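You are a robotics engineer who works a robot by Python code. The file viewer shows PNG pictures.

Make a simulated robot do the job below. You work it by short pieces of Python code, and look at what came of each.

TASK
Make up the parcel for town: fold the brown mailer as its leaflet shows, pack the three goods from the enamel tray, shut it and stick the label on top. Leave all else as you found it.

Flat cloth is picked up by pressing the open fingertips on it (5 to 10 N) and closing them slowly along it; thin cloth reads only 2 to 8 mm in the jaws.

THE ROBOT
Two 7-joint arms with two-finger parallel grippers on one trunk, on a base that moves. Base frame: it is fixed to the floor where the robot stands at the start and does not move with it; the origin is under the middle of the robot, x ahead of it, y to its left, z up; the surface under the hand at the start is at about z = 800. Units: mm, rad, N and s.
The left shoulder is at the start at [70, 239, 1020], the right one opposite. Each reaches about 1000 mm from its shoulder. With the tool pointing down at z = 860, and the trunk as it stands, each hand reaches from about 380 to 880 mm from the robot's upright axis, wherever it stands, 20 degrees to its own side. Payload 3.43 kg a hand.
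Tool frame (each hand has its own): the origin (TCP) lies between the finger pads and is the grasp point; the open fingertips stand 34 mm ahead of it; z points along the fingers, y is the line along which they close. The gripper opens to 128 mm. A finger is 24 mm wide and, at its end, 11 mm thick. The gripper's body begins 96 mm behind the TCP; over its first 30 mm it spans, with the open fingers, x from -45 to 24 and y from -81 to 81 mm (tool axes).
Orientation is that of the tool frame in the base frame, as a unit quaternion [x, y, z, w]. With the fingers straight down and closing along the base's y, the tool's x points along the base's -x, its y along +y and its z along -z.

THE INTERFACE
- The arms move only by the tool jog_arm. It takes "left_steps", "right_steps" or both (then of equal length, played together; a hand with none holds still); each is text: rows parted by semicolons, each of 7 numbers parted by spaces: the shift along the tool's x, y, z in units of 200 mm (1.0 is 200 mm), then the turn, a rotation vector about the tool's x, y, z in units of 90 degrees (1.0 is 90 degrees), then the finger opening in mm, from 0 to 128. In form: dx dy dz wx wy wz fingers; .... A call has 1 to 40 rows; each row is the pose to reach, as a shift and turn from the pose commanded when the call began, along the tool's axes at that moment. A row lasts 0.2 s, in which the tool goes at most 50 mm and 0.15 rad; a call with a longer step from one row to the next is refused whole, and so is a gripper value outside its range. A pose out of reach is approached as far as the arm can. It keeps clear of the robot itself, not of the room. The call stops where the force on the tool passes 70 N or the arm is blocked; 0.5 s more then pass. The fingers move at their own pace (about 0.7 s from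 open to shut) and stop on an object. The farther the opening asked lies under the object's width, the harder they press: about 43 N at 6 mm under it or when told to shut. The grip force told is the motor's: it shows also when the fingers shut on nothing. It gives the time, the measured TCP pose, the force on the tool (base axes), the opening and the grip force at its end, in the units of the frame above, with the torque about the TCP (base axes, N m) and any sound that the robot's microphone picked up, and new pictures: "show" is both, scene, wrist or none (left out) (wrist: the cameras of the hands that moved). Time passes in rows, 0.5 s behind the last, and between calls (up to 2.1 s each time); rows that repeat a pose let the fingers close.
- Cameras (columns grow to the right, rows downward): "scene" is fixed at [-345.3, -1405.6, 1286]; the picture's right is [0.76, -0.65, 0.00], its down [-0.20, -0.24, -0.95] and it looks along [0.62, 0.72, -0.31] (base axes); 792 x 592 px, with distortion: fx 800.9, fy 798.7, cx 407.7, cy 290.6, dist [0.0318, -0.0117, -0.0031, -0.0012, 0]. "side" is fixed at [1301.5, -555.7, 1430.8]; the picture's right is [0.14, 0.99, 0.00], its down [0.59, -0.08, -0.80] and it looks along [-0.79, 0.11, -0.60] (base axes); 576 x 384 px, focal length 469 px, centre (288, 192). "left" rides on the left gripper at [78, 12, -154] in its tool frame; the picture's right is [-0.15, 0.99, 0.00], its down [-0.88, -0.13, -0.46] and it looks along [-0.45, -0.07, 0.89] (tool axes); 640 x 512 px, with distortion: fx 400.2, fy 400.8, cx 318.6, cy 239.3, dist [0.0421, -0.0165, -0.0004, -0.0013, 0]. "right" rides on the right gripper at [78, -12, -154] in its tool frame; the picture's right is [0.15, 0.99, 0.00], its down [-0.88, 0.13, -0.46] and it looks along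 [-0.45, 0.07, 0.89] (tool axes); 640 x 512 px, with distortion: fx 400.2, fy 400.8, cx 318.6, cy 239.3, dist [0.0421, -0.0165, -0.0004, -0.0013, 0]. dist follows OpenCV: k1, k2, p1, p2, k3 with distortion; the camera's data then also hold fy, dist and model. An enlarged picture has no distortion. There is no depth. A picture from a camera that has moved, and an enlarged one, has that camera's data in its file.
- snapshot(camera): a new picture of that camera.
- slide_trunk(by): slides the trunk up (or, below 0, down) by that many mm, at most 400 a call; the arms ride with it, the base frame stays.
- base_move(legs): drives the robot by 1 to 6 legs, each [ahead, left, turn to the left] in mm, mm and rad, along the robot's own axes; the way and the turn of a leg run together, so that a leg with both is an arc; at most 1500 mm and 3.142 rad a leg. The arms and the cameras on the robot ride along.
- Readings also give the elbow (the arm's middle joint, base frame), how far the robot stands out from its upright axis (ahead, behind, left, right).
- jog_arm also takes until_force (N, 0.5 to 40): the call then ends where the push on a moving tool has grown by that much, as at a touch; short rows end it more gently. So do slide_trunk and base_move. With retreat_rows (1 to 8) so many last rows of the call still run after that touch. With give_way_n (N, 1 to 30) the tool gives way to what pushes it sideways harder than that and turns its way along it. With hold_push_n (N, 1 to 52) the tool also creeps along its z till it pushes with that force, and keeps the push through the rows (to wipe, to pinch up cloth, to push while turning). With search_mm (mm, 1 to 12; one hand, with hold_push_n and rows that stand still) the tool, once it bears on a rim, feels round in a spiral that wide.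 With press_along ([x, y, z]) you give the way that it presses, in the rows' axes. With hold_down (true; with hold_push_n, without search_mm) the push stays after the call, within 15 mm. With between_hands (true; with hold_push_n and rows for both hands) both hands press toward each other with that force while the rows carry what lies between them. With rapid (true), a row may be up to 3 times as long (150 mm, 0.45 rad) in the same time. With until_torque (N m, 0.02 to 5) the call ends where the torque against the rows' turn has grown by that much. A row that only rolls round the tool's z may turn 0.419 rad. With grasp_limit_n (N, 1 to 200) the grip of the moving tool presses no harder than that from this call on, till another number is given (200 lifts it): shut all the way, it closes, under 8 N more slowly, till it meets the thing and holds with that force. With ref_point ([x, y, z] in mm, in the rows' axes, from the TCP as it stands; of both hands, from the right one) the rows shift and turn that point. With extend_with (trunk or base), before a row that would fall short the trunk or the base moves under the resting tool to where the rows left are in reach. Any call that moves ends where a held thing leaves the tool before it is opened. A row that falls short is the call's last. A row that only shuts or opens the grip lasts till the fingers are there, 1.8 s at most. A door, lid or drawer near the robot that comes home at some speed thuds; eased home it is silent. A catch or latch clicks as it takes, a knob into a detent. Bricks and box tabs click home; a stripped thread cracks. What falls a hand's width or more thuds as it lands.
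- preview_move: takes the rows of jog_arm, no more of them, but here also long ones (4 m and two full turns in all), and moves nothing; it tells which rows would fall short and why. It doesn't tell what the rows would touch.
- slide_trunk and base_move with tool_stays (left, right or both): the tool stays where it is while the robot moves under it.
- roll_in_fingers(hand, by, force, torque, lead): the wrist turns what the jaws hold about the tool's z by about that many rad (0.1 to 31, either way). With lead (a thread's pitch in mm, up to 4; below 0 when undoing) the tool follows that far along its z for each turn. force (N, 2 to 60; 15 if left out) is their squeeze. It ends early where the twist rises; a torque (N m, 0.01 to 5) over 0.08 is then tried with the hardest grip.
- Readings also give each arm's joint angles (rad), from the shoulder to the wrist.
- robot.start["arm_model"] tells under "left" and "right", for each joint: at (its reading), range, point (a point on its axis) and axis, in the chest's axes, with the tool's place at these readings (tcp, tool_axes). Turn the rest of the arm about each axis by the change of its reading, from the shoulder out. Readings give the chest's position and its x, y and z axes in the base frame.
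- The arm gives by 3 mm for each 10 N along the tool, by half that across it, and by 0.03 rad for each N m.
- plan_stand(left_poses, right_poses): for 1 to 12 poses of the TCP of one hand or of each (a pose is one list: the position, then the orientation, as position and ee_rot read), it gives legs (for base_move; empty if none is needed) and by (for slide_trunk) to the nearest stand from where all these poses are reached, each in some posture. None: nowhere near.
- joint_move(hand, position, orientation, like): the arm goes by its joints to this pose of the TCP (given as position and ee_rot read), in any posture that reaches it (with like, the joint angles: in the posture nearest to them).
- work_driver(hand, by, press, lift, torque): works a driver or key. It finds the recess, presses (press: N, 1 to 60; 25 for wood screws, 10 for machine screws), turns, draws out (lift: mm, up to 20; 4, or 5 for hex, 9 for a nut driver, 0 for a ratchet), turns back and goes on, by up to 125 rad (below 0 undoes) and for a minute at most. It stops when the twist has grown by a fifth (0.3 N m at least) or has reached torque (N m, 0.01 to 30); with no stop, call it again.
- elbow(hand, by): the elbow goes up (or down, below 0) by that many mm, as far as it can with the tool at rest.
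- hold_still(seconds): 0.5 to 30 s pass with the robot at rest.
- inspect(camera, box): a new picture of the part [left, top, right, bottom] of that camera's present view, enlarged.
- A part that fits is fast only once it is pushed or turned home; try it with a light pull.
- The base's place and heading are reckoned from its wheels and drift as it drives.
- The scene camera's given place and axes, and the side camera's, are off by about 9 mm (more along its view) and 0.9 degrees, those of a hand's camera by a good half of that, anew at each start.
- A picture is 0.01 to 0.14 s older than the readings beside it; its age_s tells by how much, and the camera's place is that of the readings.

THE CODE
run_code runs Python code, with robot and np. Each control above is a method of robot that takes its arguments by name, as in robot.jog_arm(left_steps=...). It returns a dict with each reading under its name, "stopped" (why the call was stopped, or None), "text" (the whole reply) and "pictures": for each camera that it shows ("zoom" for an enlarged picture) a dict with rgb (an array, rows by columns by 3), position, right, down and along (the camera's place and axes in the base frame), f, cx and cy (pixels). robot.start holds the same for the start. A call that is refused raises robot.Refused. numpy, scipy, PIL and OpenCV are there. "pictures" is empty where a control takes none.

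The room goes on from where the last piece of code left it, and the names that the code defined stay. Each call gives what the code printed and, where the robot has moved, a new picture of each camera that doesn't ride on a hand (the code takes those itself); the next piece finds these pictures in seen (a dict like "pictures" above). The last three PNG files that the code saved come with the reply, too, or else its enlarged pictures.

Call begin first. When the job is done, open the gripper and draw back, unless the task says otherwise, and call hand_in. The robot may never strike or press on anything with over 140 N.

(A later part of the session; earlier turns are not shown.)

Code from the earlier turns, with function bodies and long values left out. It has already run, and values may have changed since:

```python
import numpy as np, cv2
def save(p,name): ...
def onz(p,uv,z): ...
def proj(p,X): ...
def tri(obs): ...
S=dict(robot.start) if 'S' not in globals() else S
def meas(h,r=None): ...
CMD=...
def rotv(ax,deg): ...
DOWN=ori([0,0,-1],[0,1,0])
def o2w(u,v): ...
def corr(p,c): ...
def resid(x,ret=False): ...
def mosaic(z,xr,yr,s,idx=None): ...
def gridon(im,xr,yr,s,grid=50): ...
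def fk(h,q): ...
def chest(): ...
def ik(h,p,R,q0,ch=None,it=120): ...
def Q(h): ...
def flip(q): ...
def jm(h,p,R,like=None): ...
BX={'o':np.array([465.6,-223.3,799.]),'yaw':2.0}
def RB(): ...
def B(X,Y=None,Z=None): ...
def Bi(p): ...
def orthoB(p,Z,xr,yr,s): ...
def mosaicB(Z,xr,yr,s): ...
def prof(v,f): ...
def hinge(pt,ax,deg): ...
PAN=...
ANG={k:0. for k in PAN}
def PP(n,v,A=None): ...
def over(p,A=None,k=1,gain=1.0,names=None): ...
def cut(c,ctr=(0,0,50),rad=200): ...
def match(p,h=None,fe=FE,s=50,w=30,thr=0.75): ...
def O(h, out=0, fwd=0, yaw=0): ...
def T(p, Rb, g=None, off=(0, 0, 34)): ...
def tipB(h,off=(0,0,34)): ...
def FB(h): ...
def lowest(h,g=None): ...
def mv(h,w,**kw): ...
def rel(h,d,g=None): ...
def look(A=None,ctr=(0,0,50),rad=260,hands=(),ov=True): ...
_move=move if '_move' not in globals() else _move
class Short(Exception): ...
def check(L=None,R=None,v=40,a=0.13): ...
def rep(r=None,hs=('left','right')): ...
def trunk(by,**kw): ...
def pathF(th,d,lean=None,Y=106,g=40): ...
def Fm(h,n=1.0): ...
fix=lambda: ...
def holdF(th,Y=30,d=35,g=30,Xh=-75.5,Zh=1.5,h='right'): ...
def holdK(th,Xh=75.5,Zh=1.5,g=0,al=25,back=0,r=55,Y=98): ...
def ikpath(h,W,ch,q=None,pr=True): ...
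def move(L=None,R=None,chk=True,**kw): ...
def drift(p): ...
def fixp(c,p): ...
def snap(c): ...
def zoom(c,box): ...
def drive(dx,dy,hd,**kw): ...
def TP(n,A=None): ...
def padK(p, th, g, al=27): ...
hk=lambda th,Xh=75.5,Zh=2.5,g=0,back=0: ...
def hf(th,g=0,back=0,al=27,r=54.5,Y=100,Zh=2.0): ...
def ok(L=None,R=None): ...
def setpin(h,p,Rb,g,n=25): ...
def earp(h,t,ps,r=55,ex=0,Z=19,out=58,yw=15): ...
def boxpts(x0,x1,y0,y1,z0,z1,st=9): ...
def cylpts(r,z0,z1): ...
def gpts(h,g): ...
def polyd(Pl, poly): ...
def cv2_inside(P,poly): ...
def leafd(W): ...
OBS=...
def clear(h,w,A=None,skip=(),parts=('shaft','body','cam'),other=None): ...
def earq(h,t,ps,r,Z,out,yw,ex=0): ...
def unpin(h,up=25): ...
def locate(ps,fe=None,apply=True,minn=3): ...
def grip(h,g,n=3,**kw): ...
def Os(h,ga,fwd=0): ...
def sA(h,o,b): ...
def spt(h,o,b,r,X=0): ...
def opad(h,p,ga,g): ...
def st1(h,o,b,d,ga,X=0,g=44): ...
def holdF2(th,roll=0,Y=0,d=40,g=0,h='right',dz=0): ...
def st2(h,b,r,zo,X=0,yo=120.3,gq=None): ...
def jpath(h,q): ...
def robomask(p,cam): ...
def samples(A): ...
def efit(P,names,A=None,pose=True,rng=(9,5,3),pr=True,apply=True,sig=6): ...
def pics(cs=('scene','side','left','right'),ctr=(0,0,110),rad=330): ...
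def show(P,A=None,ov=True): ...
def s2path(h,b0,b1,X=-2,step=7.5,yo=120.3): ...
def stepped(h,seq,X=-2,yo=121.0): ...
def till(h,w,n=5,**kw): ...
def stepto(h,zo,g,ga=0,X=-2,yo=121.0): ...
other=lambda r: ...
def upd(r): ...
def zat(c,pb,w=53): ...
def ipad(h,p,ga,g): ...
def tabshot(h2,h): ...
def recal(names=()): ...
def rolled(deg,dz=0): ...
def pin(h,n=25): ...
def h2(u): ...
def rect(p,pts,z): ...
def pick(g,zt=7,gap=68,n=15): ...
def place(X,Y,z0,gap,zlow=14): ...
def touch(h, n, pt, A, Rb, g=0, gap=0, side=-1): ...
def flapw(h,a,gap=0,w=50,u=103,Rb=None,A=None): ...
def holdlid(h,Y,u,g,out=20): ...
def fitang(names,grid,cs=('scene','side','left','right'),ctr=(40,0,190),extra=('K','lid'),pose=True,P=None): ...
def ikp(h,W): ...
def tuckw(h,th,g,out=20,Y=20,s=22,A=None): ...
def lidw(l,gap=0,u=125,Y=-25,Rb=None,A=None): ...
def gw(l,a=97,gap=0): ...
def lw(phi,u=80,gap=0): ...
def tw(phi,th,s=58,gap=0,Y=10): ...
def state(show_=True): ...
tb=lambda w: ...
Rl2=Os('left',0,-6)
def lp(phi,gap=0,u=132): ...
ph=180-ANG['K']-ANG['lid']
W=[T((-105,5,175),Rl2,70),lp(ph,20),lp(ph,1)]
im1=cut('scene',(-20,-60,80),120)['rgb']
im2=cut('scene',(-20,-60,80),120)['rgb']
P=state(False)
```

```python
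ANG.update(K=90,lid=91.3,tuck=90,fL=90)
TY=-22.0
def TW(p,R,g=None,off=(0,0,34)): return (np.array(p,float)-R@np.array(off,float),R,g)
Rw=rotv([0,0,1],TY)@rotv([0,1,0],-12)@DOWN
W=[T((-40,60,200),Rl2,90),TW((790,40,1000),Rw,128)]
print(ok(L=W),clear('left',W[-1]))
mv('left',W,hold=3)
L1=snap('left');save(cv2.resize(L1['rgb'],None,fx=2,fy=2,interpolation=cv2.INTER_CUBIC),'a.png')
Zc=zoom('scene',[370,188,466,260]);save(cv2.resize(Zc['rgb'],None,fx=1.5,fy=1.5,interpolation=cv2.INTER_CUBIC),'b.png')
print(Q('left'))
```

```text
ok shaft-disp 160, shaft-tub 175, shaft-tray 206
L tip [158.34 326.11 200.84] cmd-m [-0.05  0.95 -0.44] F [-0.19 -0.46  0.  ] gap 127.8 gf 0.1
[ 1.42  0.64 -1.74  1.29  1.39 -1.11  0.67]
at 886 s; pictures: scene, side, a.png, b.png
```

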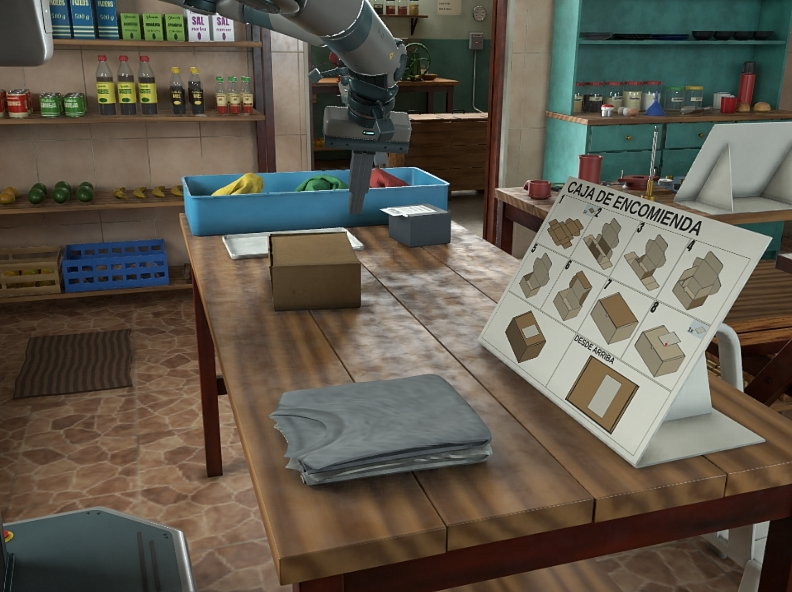

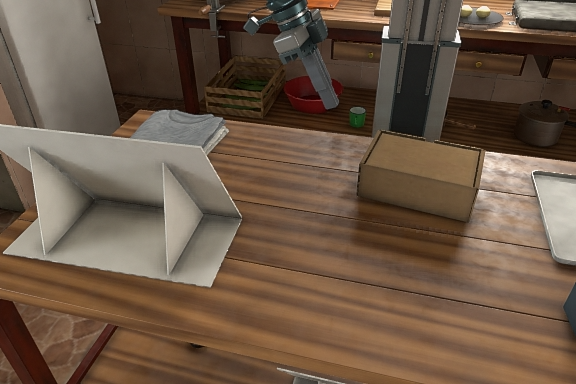

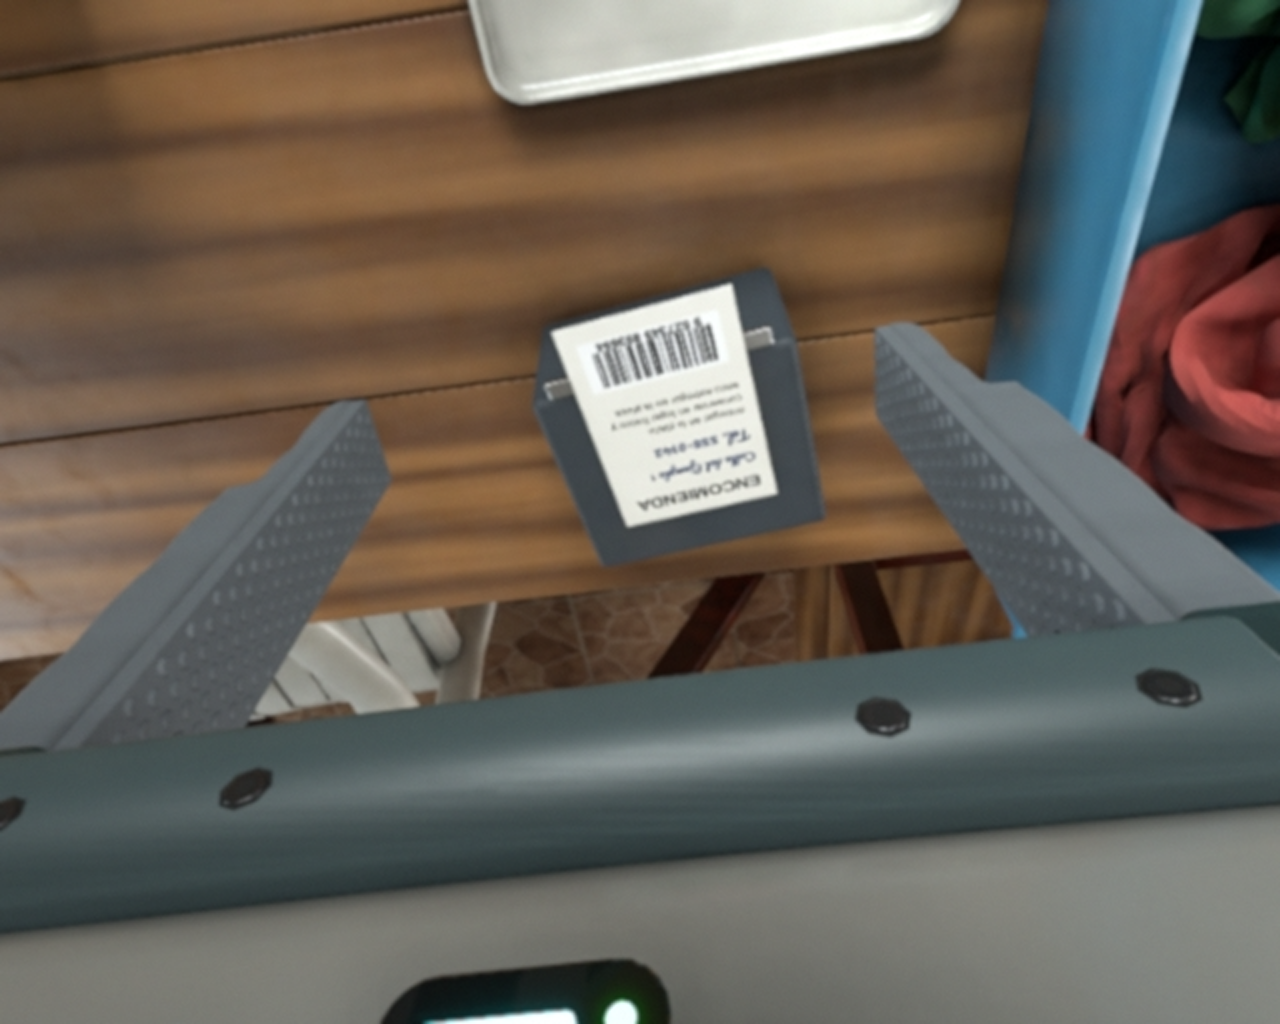

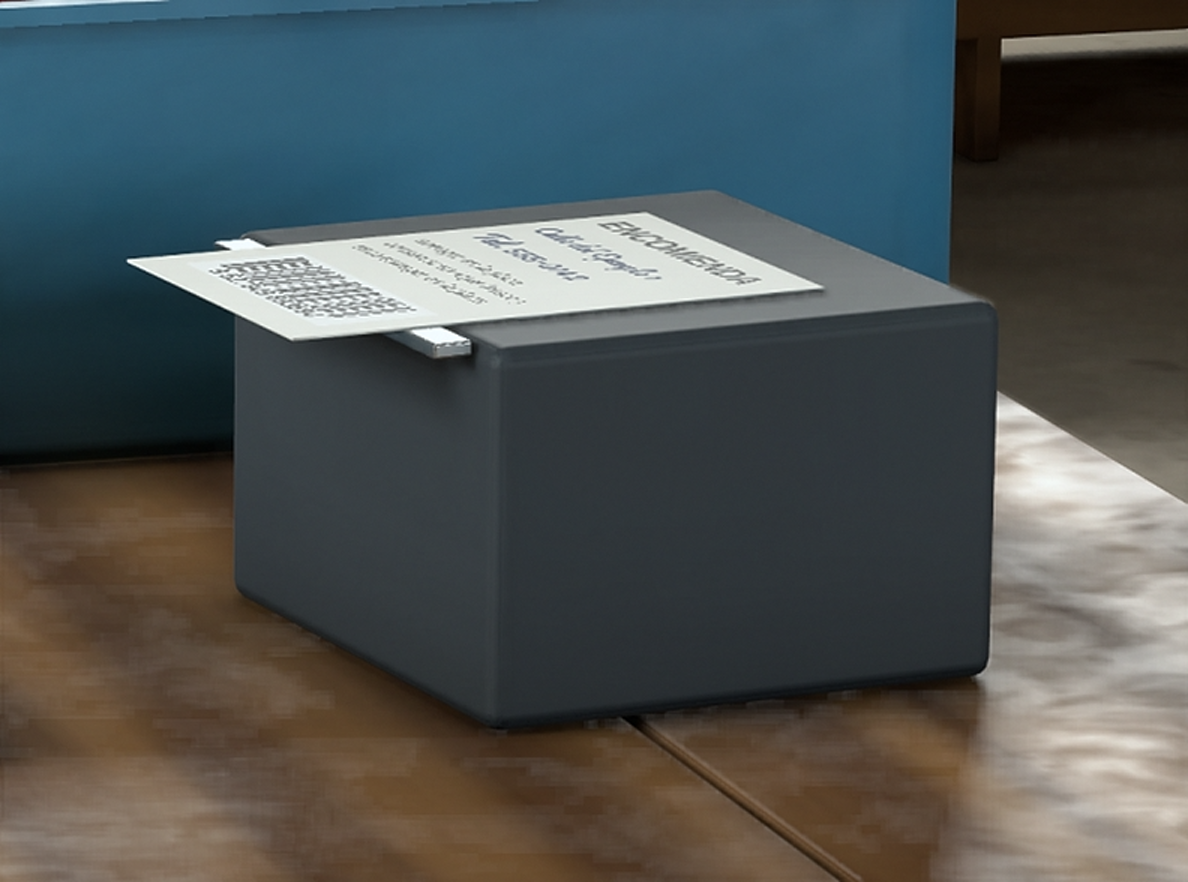

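```python
def h15(u): return (np.array(u,float)+.5)/1.5-.5
LC=[]
for a,b in [((127,261),(732,284)),((292,340),(551,331)),((823,288),(627,527)),((648,213),(778,493))]:
    X,e=tri([(Zc,h15(a)),(L1,h2(b))]);LC.append(X);print(X,np.round(e,1))
LC=np.array(LC);print(np.linalg.norm(LC-np.roll(LC,-1,0),axis=1))
d=LC[2]+LC[3]-LC[0]-LC[1];print(np.degrees(np.arctan2(d[1],d[0])))
for nm,a,b in [('bar R',(435,346),(545,383)),('bar L',(216,243),(770,327)),('top near R',(497,347),(536,405)),('top far R',(992,303),(607,565)),('top far L',(714,191),(824,519))]:
    X,e=tri([(Zc,h15(a)),(L1,h2(b))]);print(nm,X,np.round(e,1))
print(onz(Zc,h15((497,727)),799.6),onz(Zc,h15((237,592)),799.6))
z=zoom('left',[250,120,430,290]);save(cv2.resize(z['rgb'],None,fx=1.6,fy=1.6,interpolation=cv2.INTER_CUBIC)[::-1,::-1],'a.png')
print(BX,S['chest position'],S['robot x, y, heading'],S['trunk travel left (down, up)'])
```

```text
[838.    64.38 872.28] [0.6 0.6]
[817.26 -10.02 872.76] [0.6 0.6]
[927.7  -39.65 873.52] [1.7 1.7]
[948.91  34.66 872.54] [1.2 1.2]
[ 77.23 114.34  77.28 114.83]
-15.00738744643926
bar R [837.66 -27.41 871.73] [0.5 0.5]
bar L [864.49  69.24 871.4 ] [0.4 0.4]
top near R [844.71 -37.19 872.35] [0.6 0.6]
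top far R [948.26 -64.5  871.47] [0.9 0.9]
top far L [978.42  47.17 871.13] [1.2 1.2]
[841.06 -41.88 799.6 ] [869.25  68.72 799.6 ]
{'o': array([ 486.73, -159.79,  799.6 ]), 'yaw': np.float64(-30.874783706758507)} [-20.1, 16.5, 1423.0] [-25.9, 21.5, -0.34] [-903.0, 37.0]
at 886 s; pictures: a.png
```

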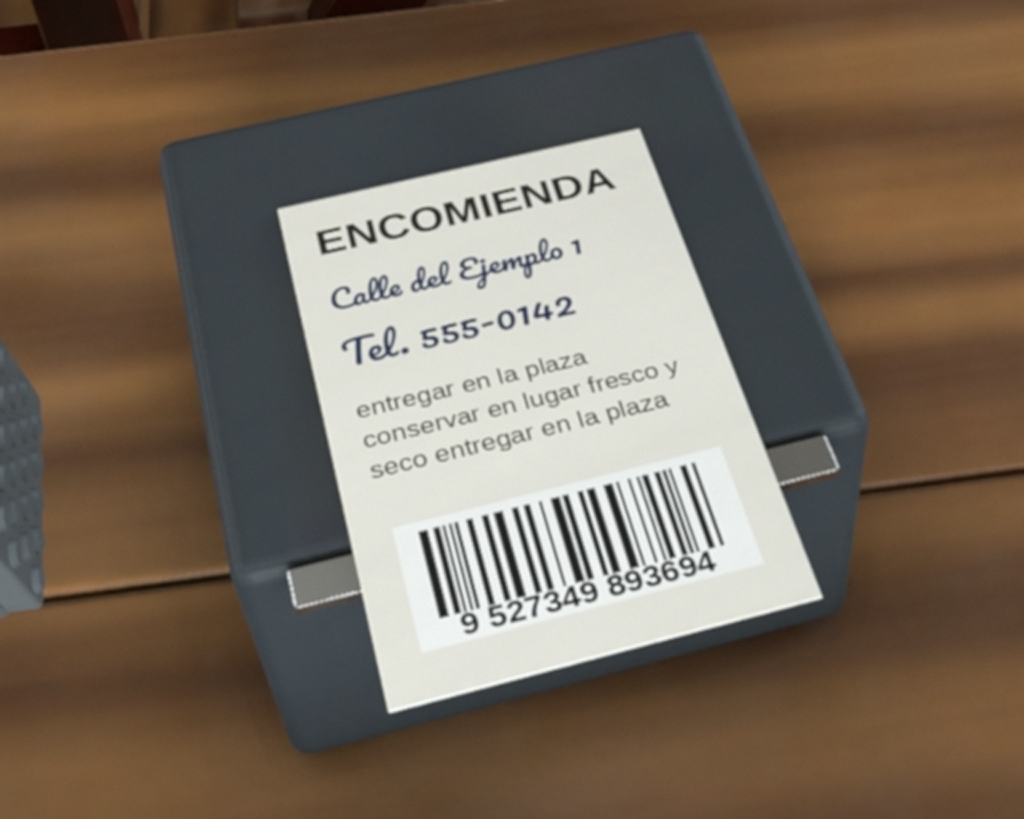

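```python
LY=-15.0;LN=(LC[0]+LC[1])/2;LN[2]=872.6;ld=rotv([0,0,1],LY)@np.array([1.,0,0])
def RL(yaw,al): return rotv([0,0,1],yaw)@O('left',0,-(90-al))
def lab(d,dz,g,al=8): return TW(LN+d*ld+[0,0,dz],RL(LY,al),g)
OBS['tray']=([(470,130),(735,20),(820,215),(555,325)],813);OBS['disp']=([(844,-38),(948,-65),(979,47),(872,73)],872)
W=[TW((790,40,1000),rotv([0,0,1],LY)@O('left',0,-35),60),lab(-30,110,26),lab(-30,40,26),lab(-30,0,26),lab(17,0,26)]
Wp=[T((-40,-20,200),O('left',0,-80),0),T((-40,-20,105),O('left',0,-80),0)]
print(ok(L=W+[lab(0,60,0)]+Wp));ikp('left',W+Wp)
for w in W: print(clear('left',w,parts=('tip','shaft','body','cam')))
mv('left',W[:3],v=30,hold=2);print(Q('left'))
def skel(p,h,k=1):
    im=cv2.resize(p['rgb'],None,fx=k,fy=k,interpolation=cv2.INTER_CUBIC);pos,R=meas(h)
    for (x0,x1,y,z0,z1) in [(-24,24,68,-126,-96),(-27,27,72,-160,-126)]:
        C=np.array([(a,b,c) for a in(x0,x1) for b in(-y,y) for c in(z0,z1)])@R.T+pos;uv=(proj(p,C)+.5)*k-.5
        for i in range(8):
            for j in(1,2,4):
                if i&j==0: cv2.line(im,tuple(uv[i].astype(int)),tuple(uv[i|j].astype(int)),(0,255,255),1)
    return im
Zc2=zoom('scene',[250,140,460,297]);save(skel(Zc2,'left',2),'b.png')
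L2=snap('left');save(cv2.resize(L2['rgb'],None,fx=2,fy=2,interpolation=cv2.INTER_CUBIC),'a.png')
```

```text
ok
[ 1.18  0.77 -1.52  1.64  0.7  -1.07 -0.39] err 0.0 margin 0.87 elbow [-263.  471.  498.]
[ 0.64  0.7  -1.28  1.57 -0.77 -0.95  0.31] err 0.0 margin 0.95 elbow [-347.  431.  350.]
[ 0.55  0.6  -1.22  1.35 -0.96 -0.86  0.46] err 0.0 margin 1.00 elbow [-351.  393.  313.]
[ 0.51  0.53 -1.18  1.19 -1.1  -0.81  0.57] err 0.0 margin 0.93 elbow [-350.  367.  294.]
[ 0.58  0.46 -1.16  1.01 -1.16 -0.71  0.65] err 0.0 margin 0.86 elbow [-315.  344.  297.]
[ 0.11  0.36 -1.21  2.06 -1.04 -1.12 -0.3 ] err 0.0 margin 0.45 elbow [-475.  271.  215.]
[ 0.05  0.33 -1.17  1.78 -1.24 -0.97 -0.03] err 0.0 margin 0.73 elbow [-497.  254.  209.]
Traceback (most recent call last):
  File "code133", line 8, in <module>
    for w in W: print(clear('left',w,parts=('tip','shaft','body','cam')))
                      ~~~~~^^^^^^^^^^^^^^^^^^^^^^^^^^^^^^^^^^^^^^^^^^^^^
ValueError: operands could not be broadcast together with shapes (3,) (4,)
at 886 s; pictures: scene, side
```

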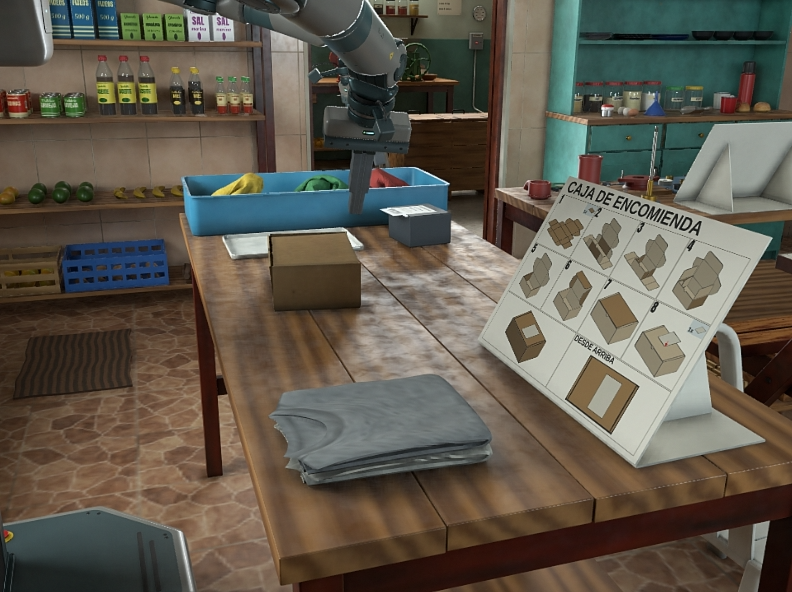

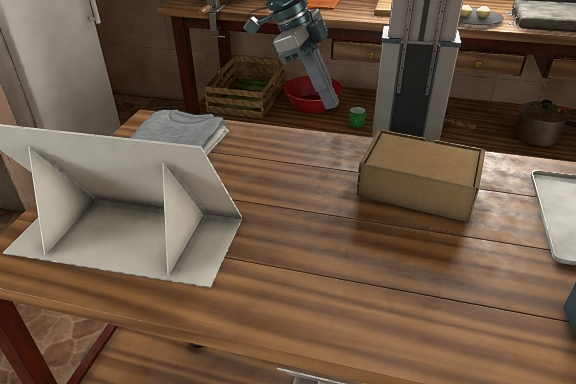

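```python
LBC=LC.copy();LC=np.array([686,-600,1061.])
for w in W: print(clear('left',w,parts=('tip','shaft','body','cam'),other=(*CMD['right'],0)))
mv('left',W[:3],v=30,hold=2);print(Q('left'))
def skel(p,h,k=1):
    im=cv2.resize(p['rgb'],None,fx=k,fy=k,interpolation=cv2.INTER_CUBIC);pos,R=meas(h)
    for (x0,x1,y,z0,z1) in [(-24,24,68,-126,-96),(-27,27,72,-160,-126)]:
        C=np.array([(a,b,c) for a in(x0,x1) for b in(-y,y) for c in(z0,z1)])@R.T+pos;uv=(proj(p,C)+.5)*k-.5
        for i in range(8):
            for j in(1,2,4):
                if i&j==0: cv2.line(im,tuple(int(t) for t in uv[i]),tuple(int(t) for t in uv[i|j]),(0,255,255),1)
    return im
Zc2=zoom('scene',[250,140,460,297]);save(skel(Zc2,'left',2),'b.png')
L2=snap('left');save(cv2.resize(L2['rgb'],None,fx=2,fy=2,interpolation=cv2.INTER_CUBIC),'a.png')
```

```text
tip-disp 146, tip-tray 164, tip-table 177
tip-disp 108, body-tray 120, body-oL 133
body-tray 50, body-table 64, tip-disp 67
body-tray 10, body-table 24, shaft-tray 34
body-tray 10, tip-disp 16, body-table 24
L tip [165.79 327.54 112.17] cmd-m [ 1.53 -1.44  0.93] F [-0.43  0.91 -0.5 ] gap 28.0 gf 0.0
[ 0.92  0.61 -1.89  1.35 -0.74 -1.14  0.77]
at 891 s; pictures: scene, side, b.png, a.png
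```

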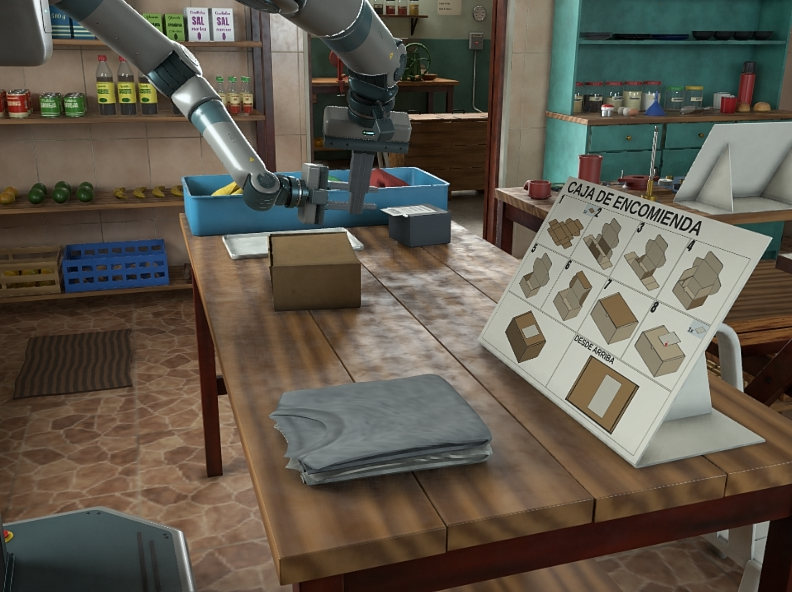

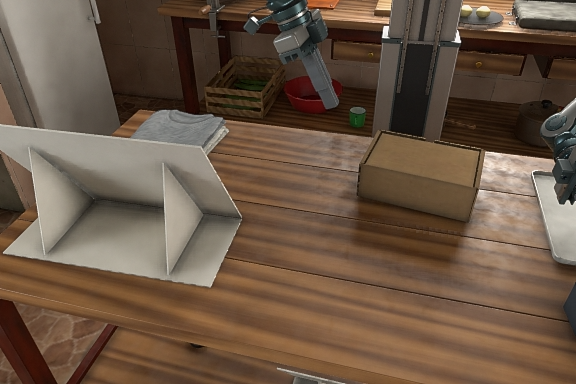

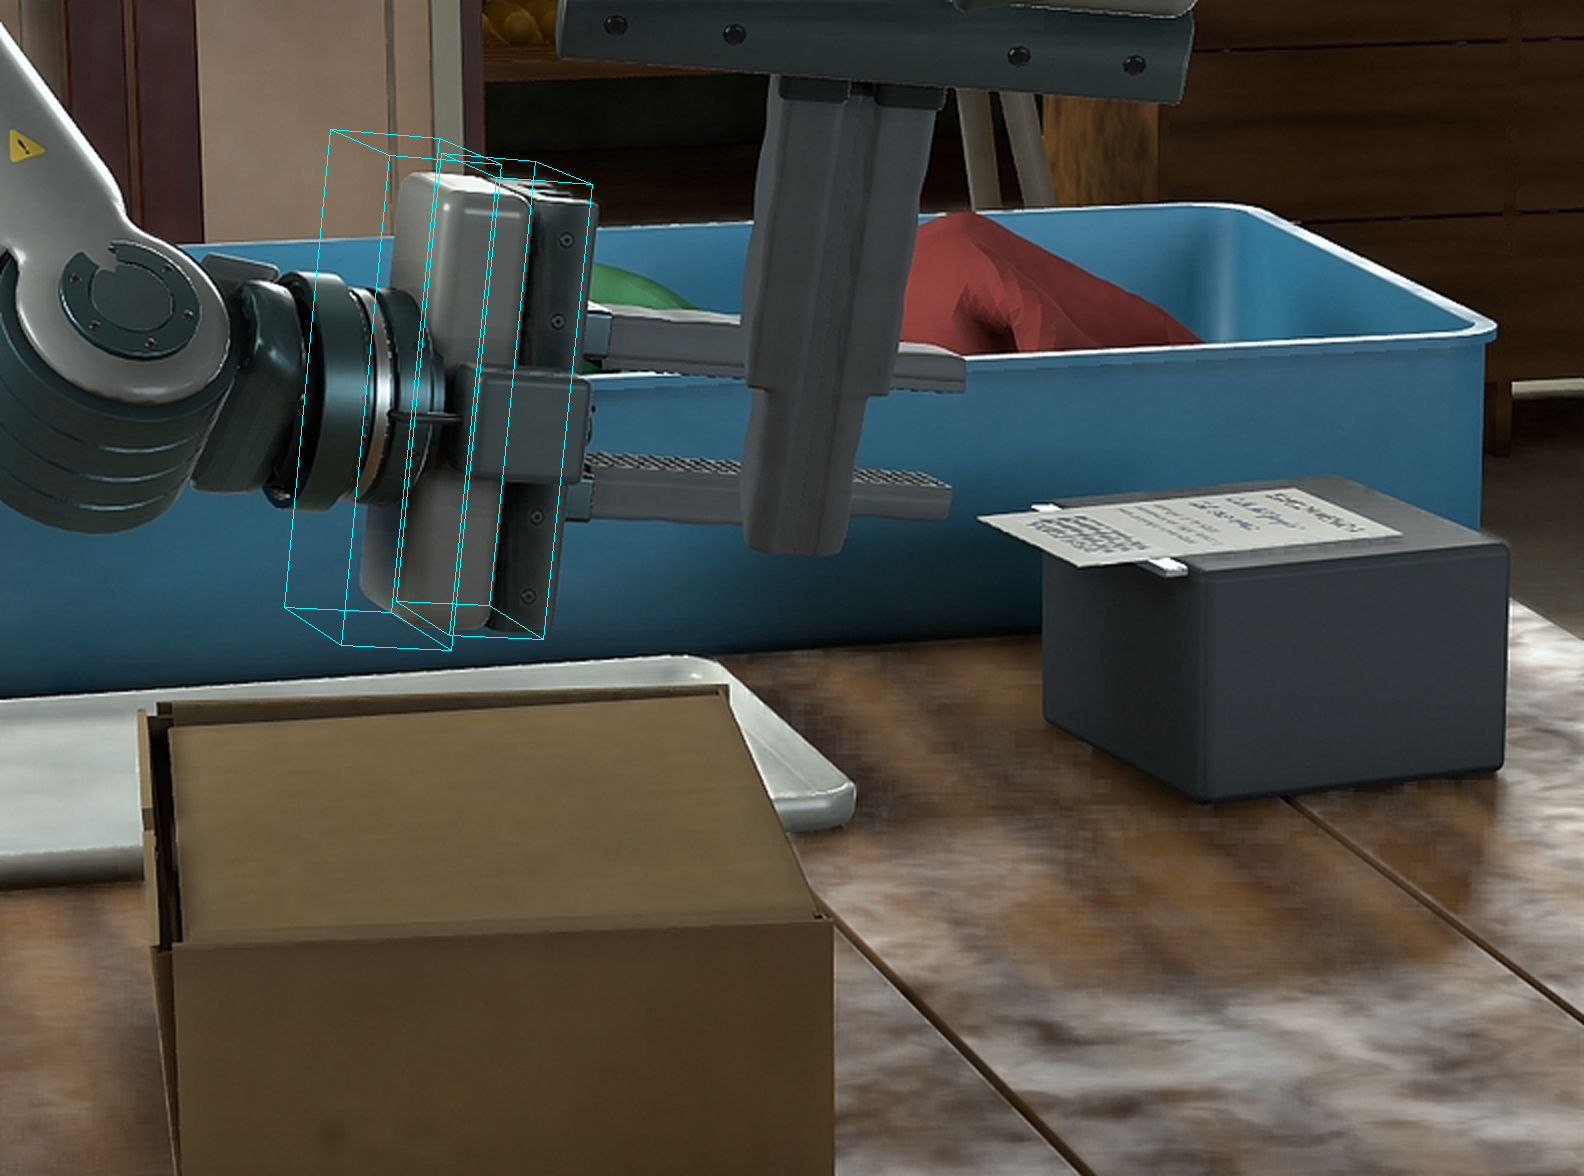

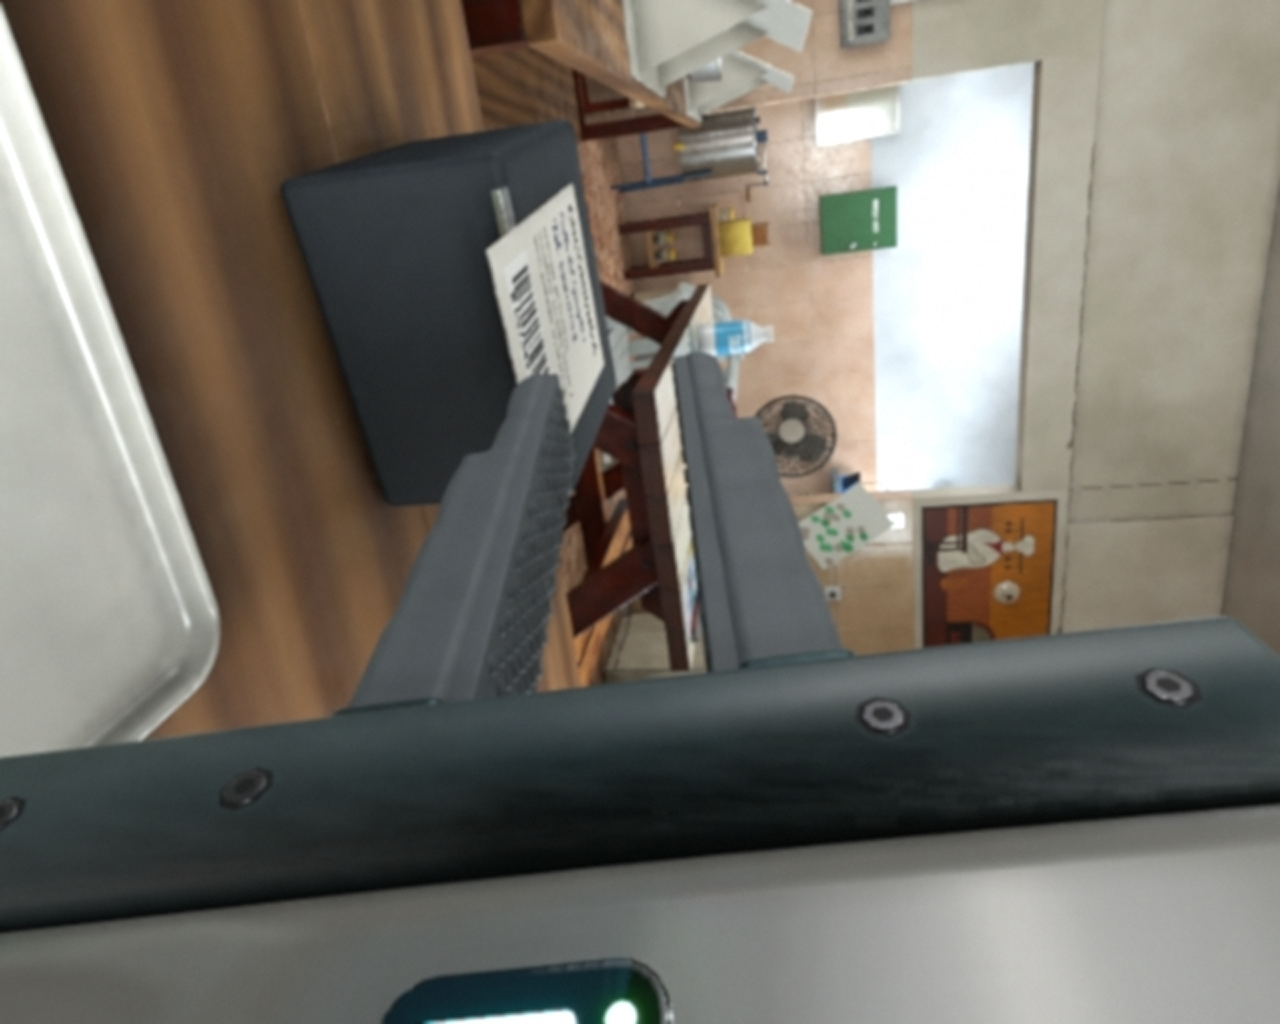

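```python
print(tri([(L1,h2((732,284))),(L2,h2((486,251)))]),tri([(L1,h2((778,493))),(L2,h2((573,184)))]))
mv('right',[T((60,-230,290),O('right',25,5),0)],q=True)
r=_move(L=[lab(-20,15,26,6.5),lab(-8,0,26,6.5)],v=6,until_force=3)
mv('left',[(None,None)],hold=2,q=True)
L3=snap('left');z=zoom('left',[230,100,390,260]);save(cv2.resize(z['rgb'],None,fx=1.5,fy=1.5,interpolation=cv2.INTER_CUBIC),'a.png');L3z=z
Zc3=zoom('scene',[345,178,441,250]);save(cv2.resize(Zc3['rgb'],None,fx=1.5,fy=1.5,interpolation=cv2.INTER_CUBIC),'b.png')
p,R=meas('left');print(p+34*R[:,2],(proj(z,LBC)+.5)*1.5-.5)
```

```text
(array([836.07,  63.82, 876.45]), [0.8426770169107702, 0.842677016910706]) (array([946.35,  34.29, 876.68]), [0.739009282971227, 0.7390092829711045])
L tip [189.07 334.31  72.32] cmd-m [-0.73 -1.01  0.45] F [ 0.6  -0.81 -0.4 ] gap 25.8 gf 0.1
[820.78  30.18 872.13] [[416.94 102.9 ]
 [532.35 759.05]
 [614.21 413.37]
 [544.41 -62.22]]
at 896 s; pictures: scene, side, a.png, b.png
```

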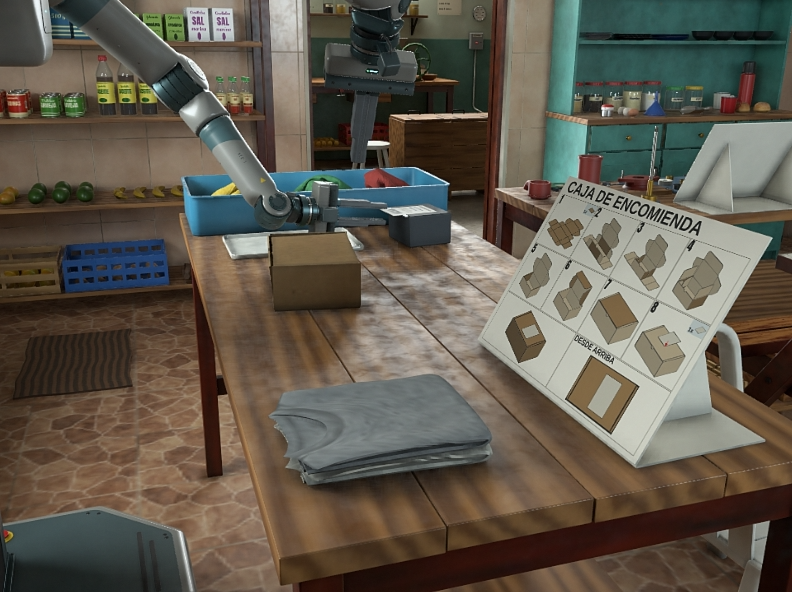

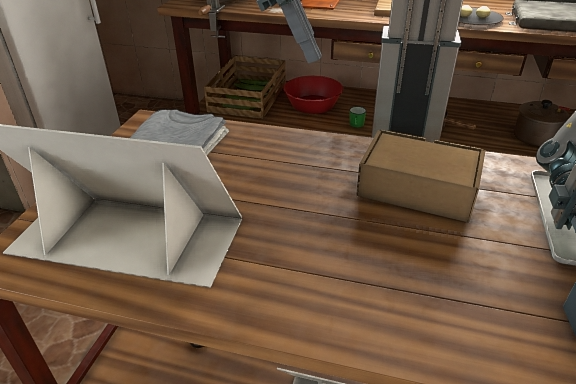

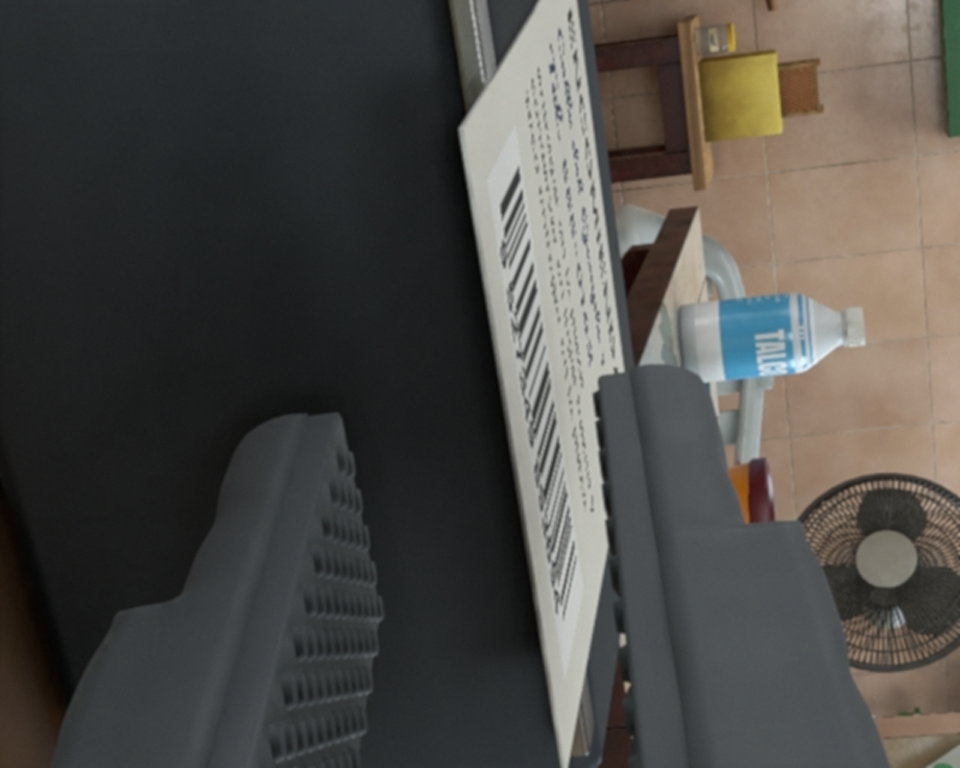

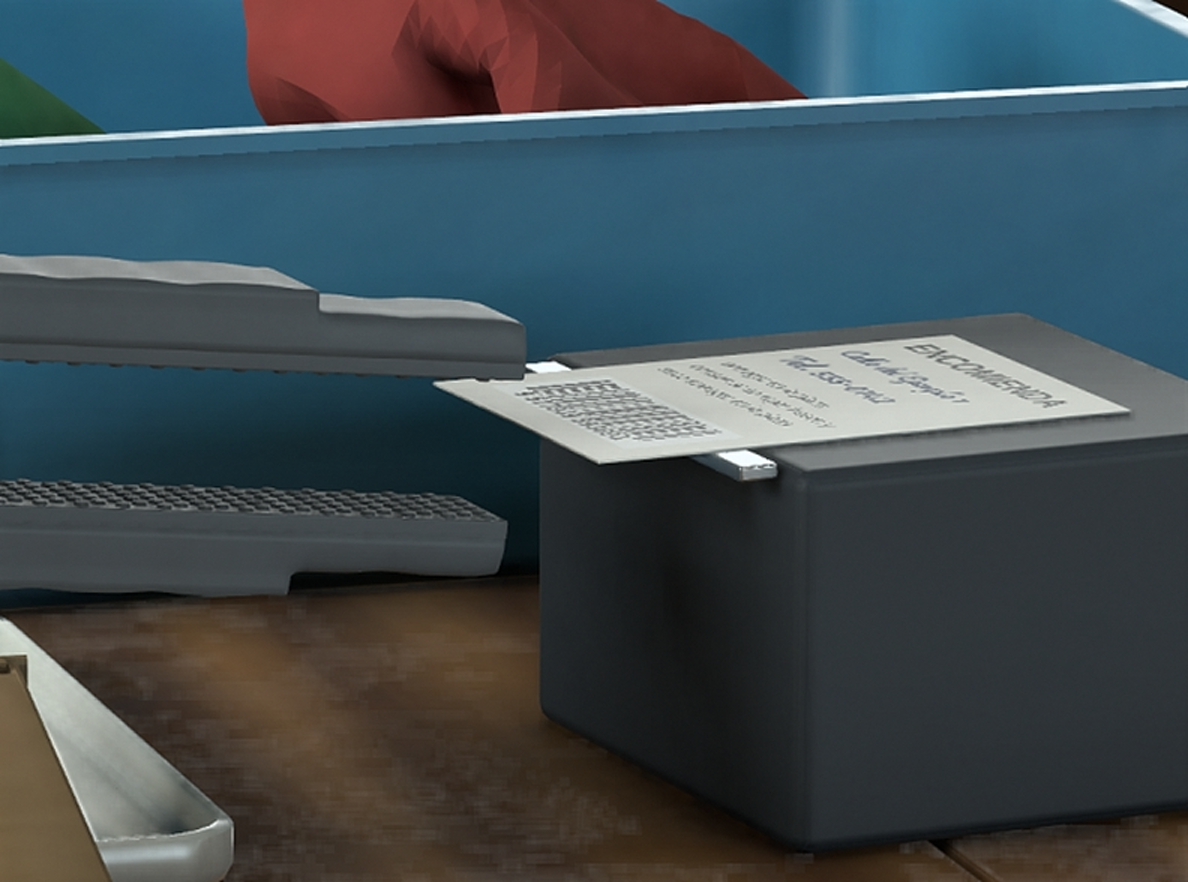

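```python
X,e=tri([(L1,h2((732,284))),(L3z,h15((460,127)))]);print(X,e)
LN=LN+np.array([X[0]-LBC[0][0],X[1]-LBC[0][1],0]);LN[2]=876.0;print(LN)
mv('left',[lab(-6,0,26,4)],v=4,hold=2,q=True)
r=_move(L=[lab(18,0,26,4)],v=3,until_force=2.5)
mv('left',[(None,None,8)],hold=4,q=True,chk=False)
def shots(tag=''):
    z=zoom('left',[230,100,390,260]);zc=zoom('scene',[345,178,441,250])
    save(np.hstack([cv2.resize(z['rgb'],None,fx=588/512,fy=588/512)[:588],zc['rgb'][:588]]),'a%s.png'%tag)
shots();p,R=meas('left');print(p+34*R[:,2],R[:,2],R[:,1])
```

```text
[835.73  63.61 876.83] [1.1465721796871633, 1.1465721796871646]
[825.36  26.41 876.  ]
L tip [214.36 339.64  76.89] cmd-m [-2.31 -0.17 -0.53] F [0.03 0.14 0.3 ] gap 25.8 gf 0.1
[844.03  19.51 874.74] [ 0.96 -0.26 -0.07] [ 0.07 -0.02  1.  ]
at 901 s; pictures: scene, side, a.png
```

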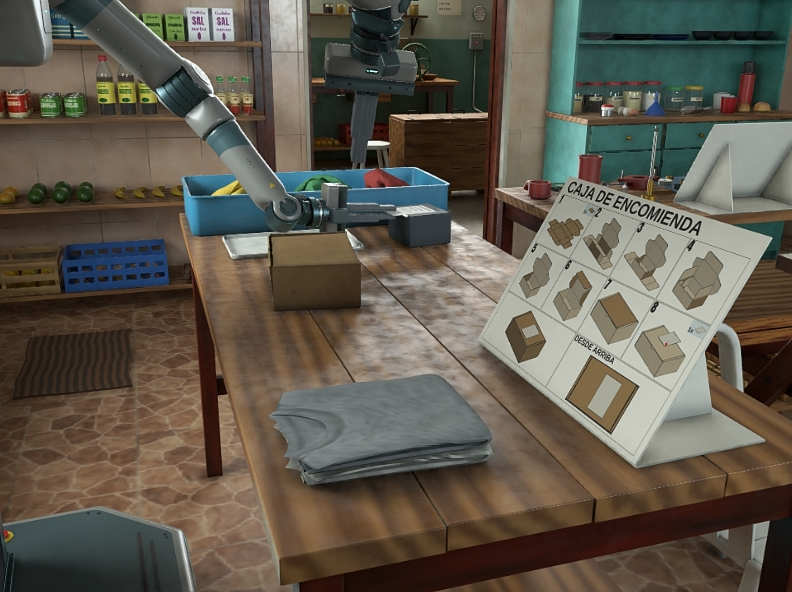

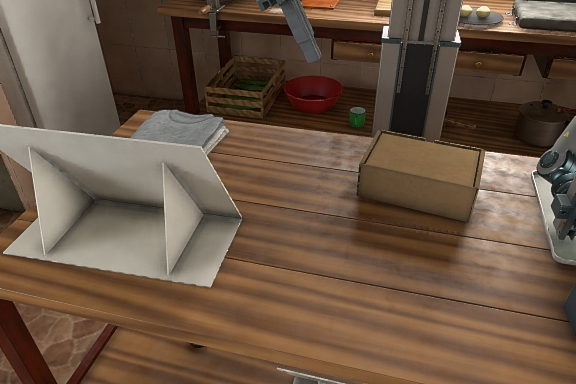

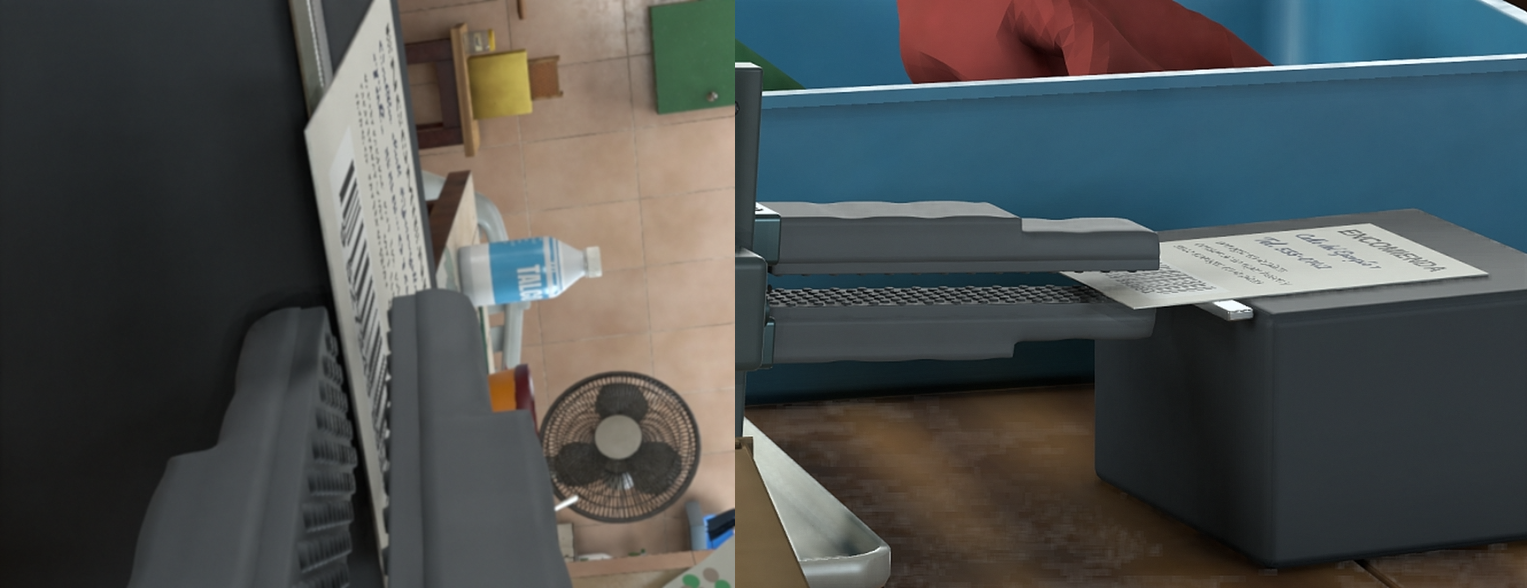

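```python
r=_move(L=[rel('left',(0,0,1),4),rel('left',(0,0,2.5),0)],hold=4)
shots('1')
r=_move(L=[(CMD['left'][0]-3*ld+[0,0,9],None,0)],v=2,hold=2,until_force=6)
shots('2')
```

```text
L tip [213.49 337.67  78.48] cmd-m [-0.25  0.7   0.54] F [ 1.06 -0.41  2.  ] gap 0.0 gf 22.4
L tip [209.4  338.23  87.12] cmd-m [ 0.05 -1.12  0.54] F [ 0.07 -0.31  0.4 ] gap 0.0 gf 21.5
at 904 s; pictures: scene, side, a1.png, a2.png
```

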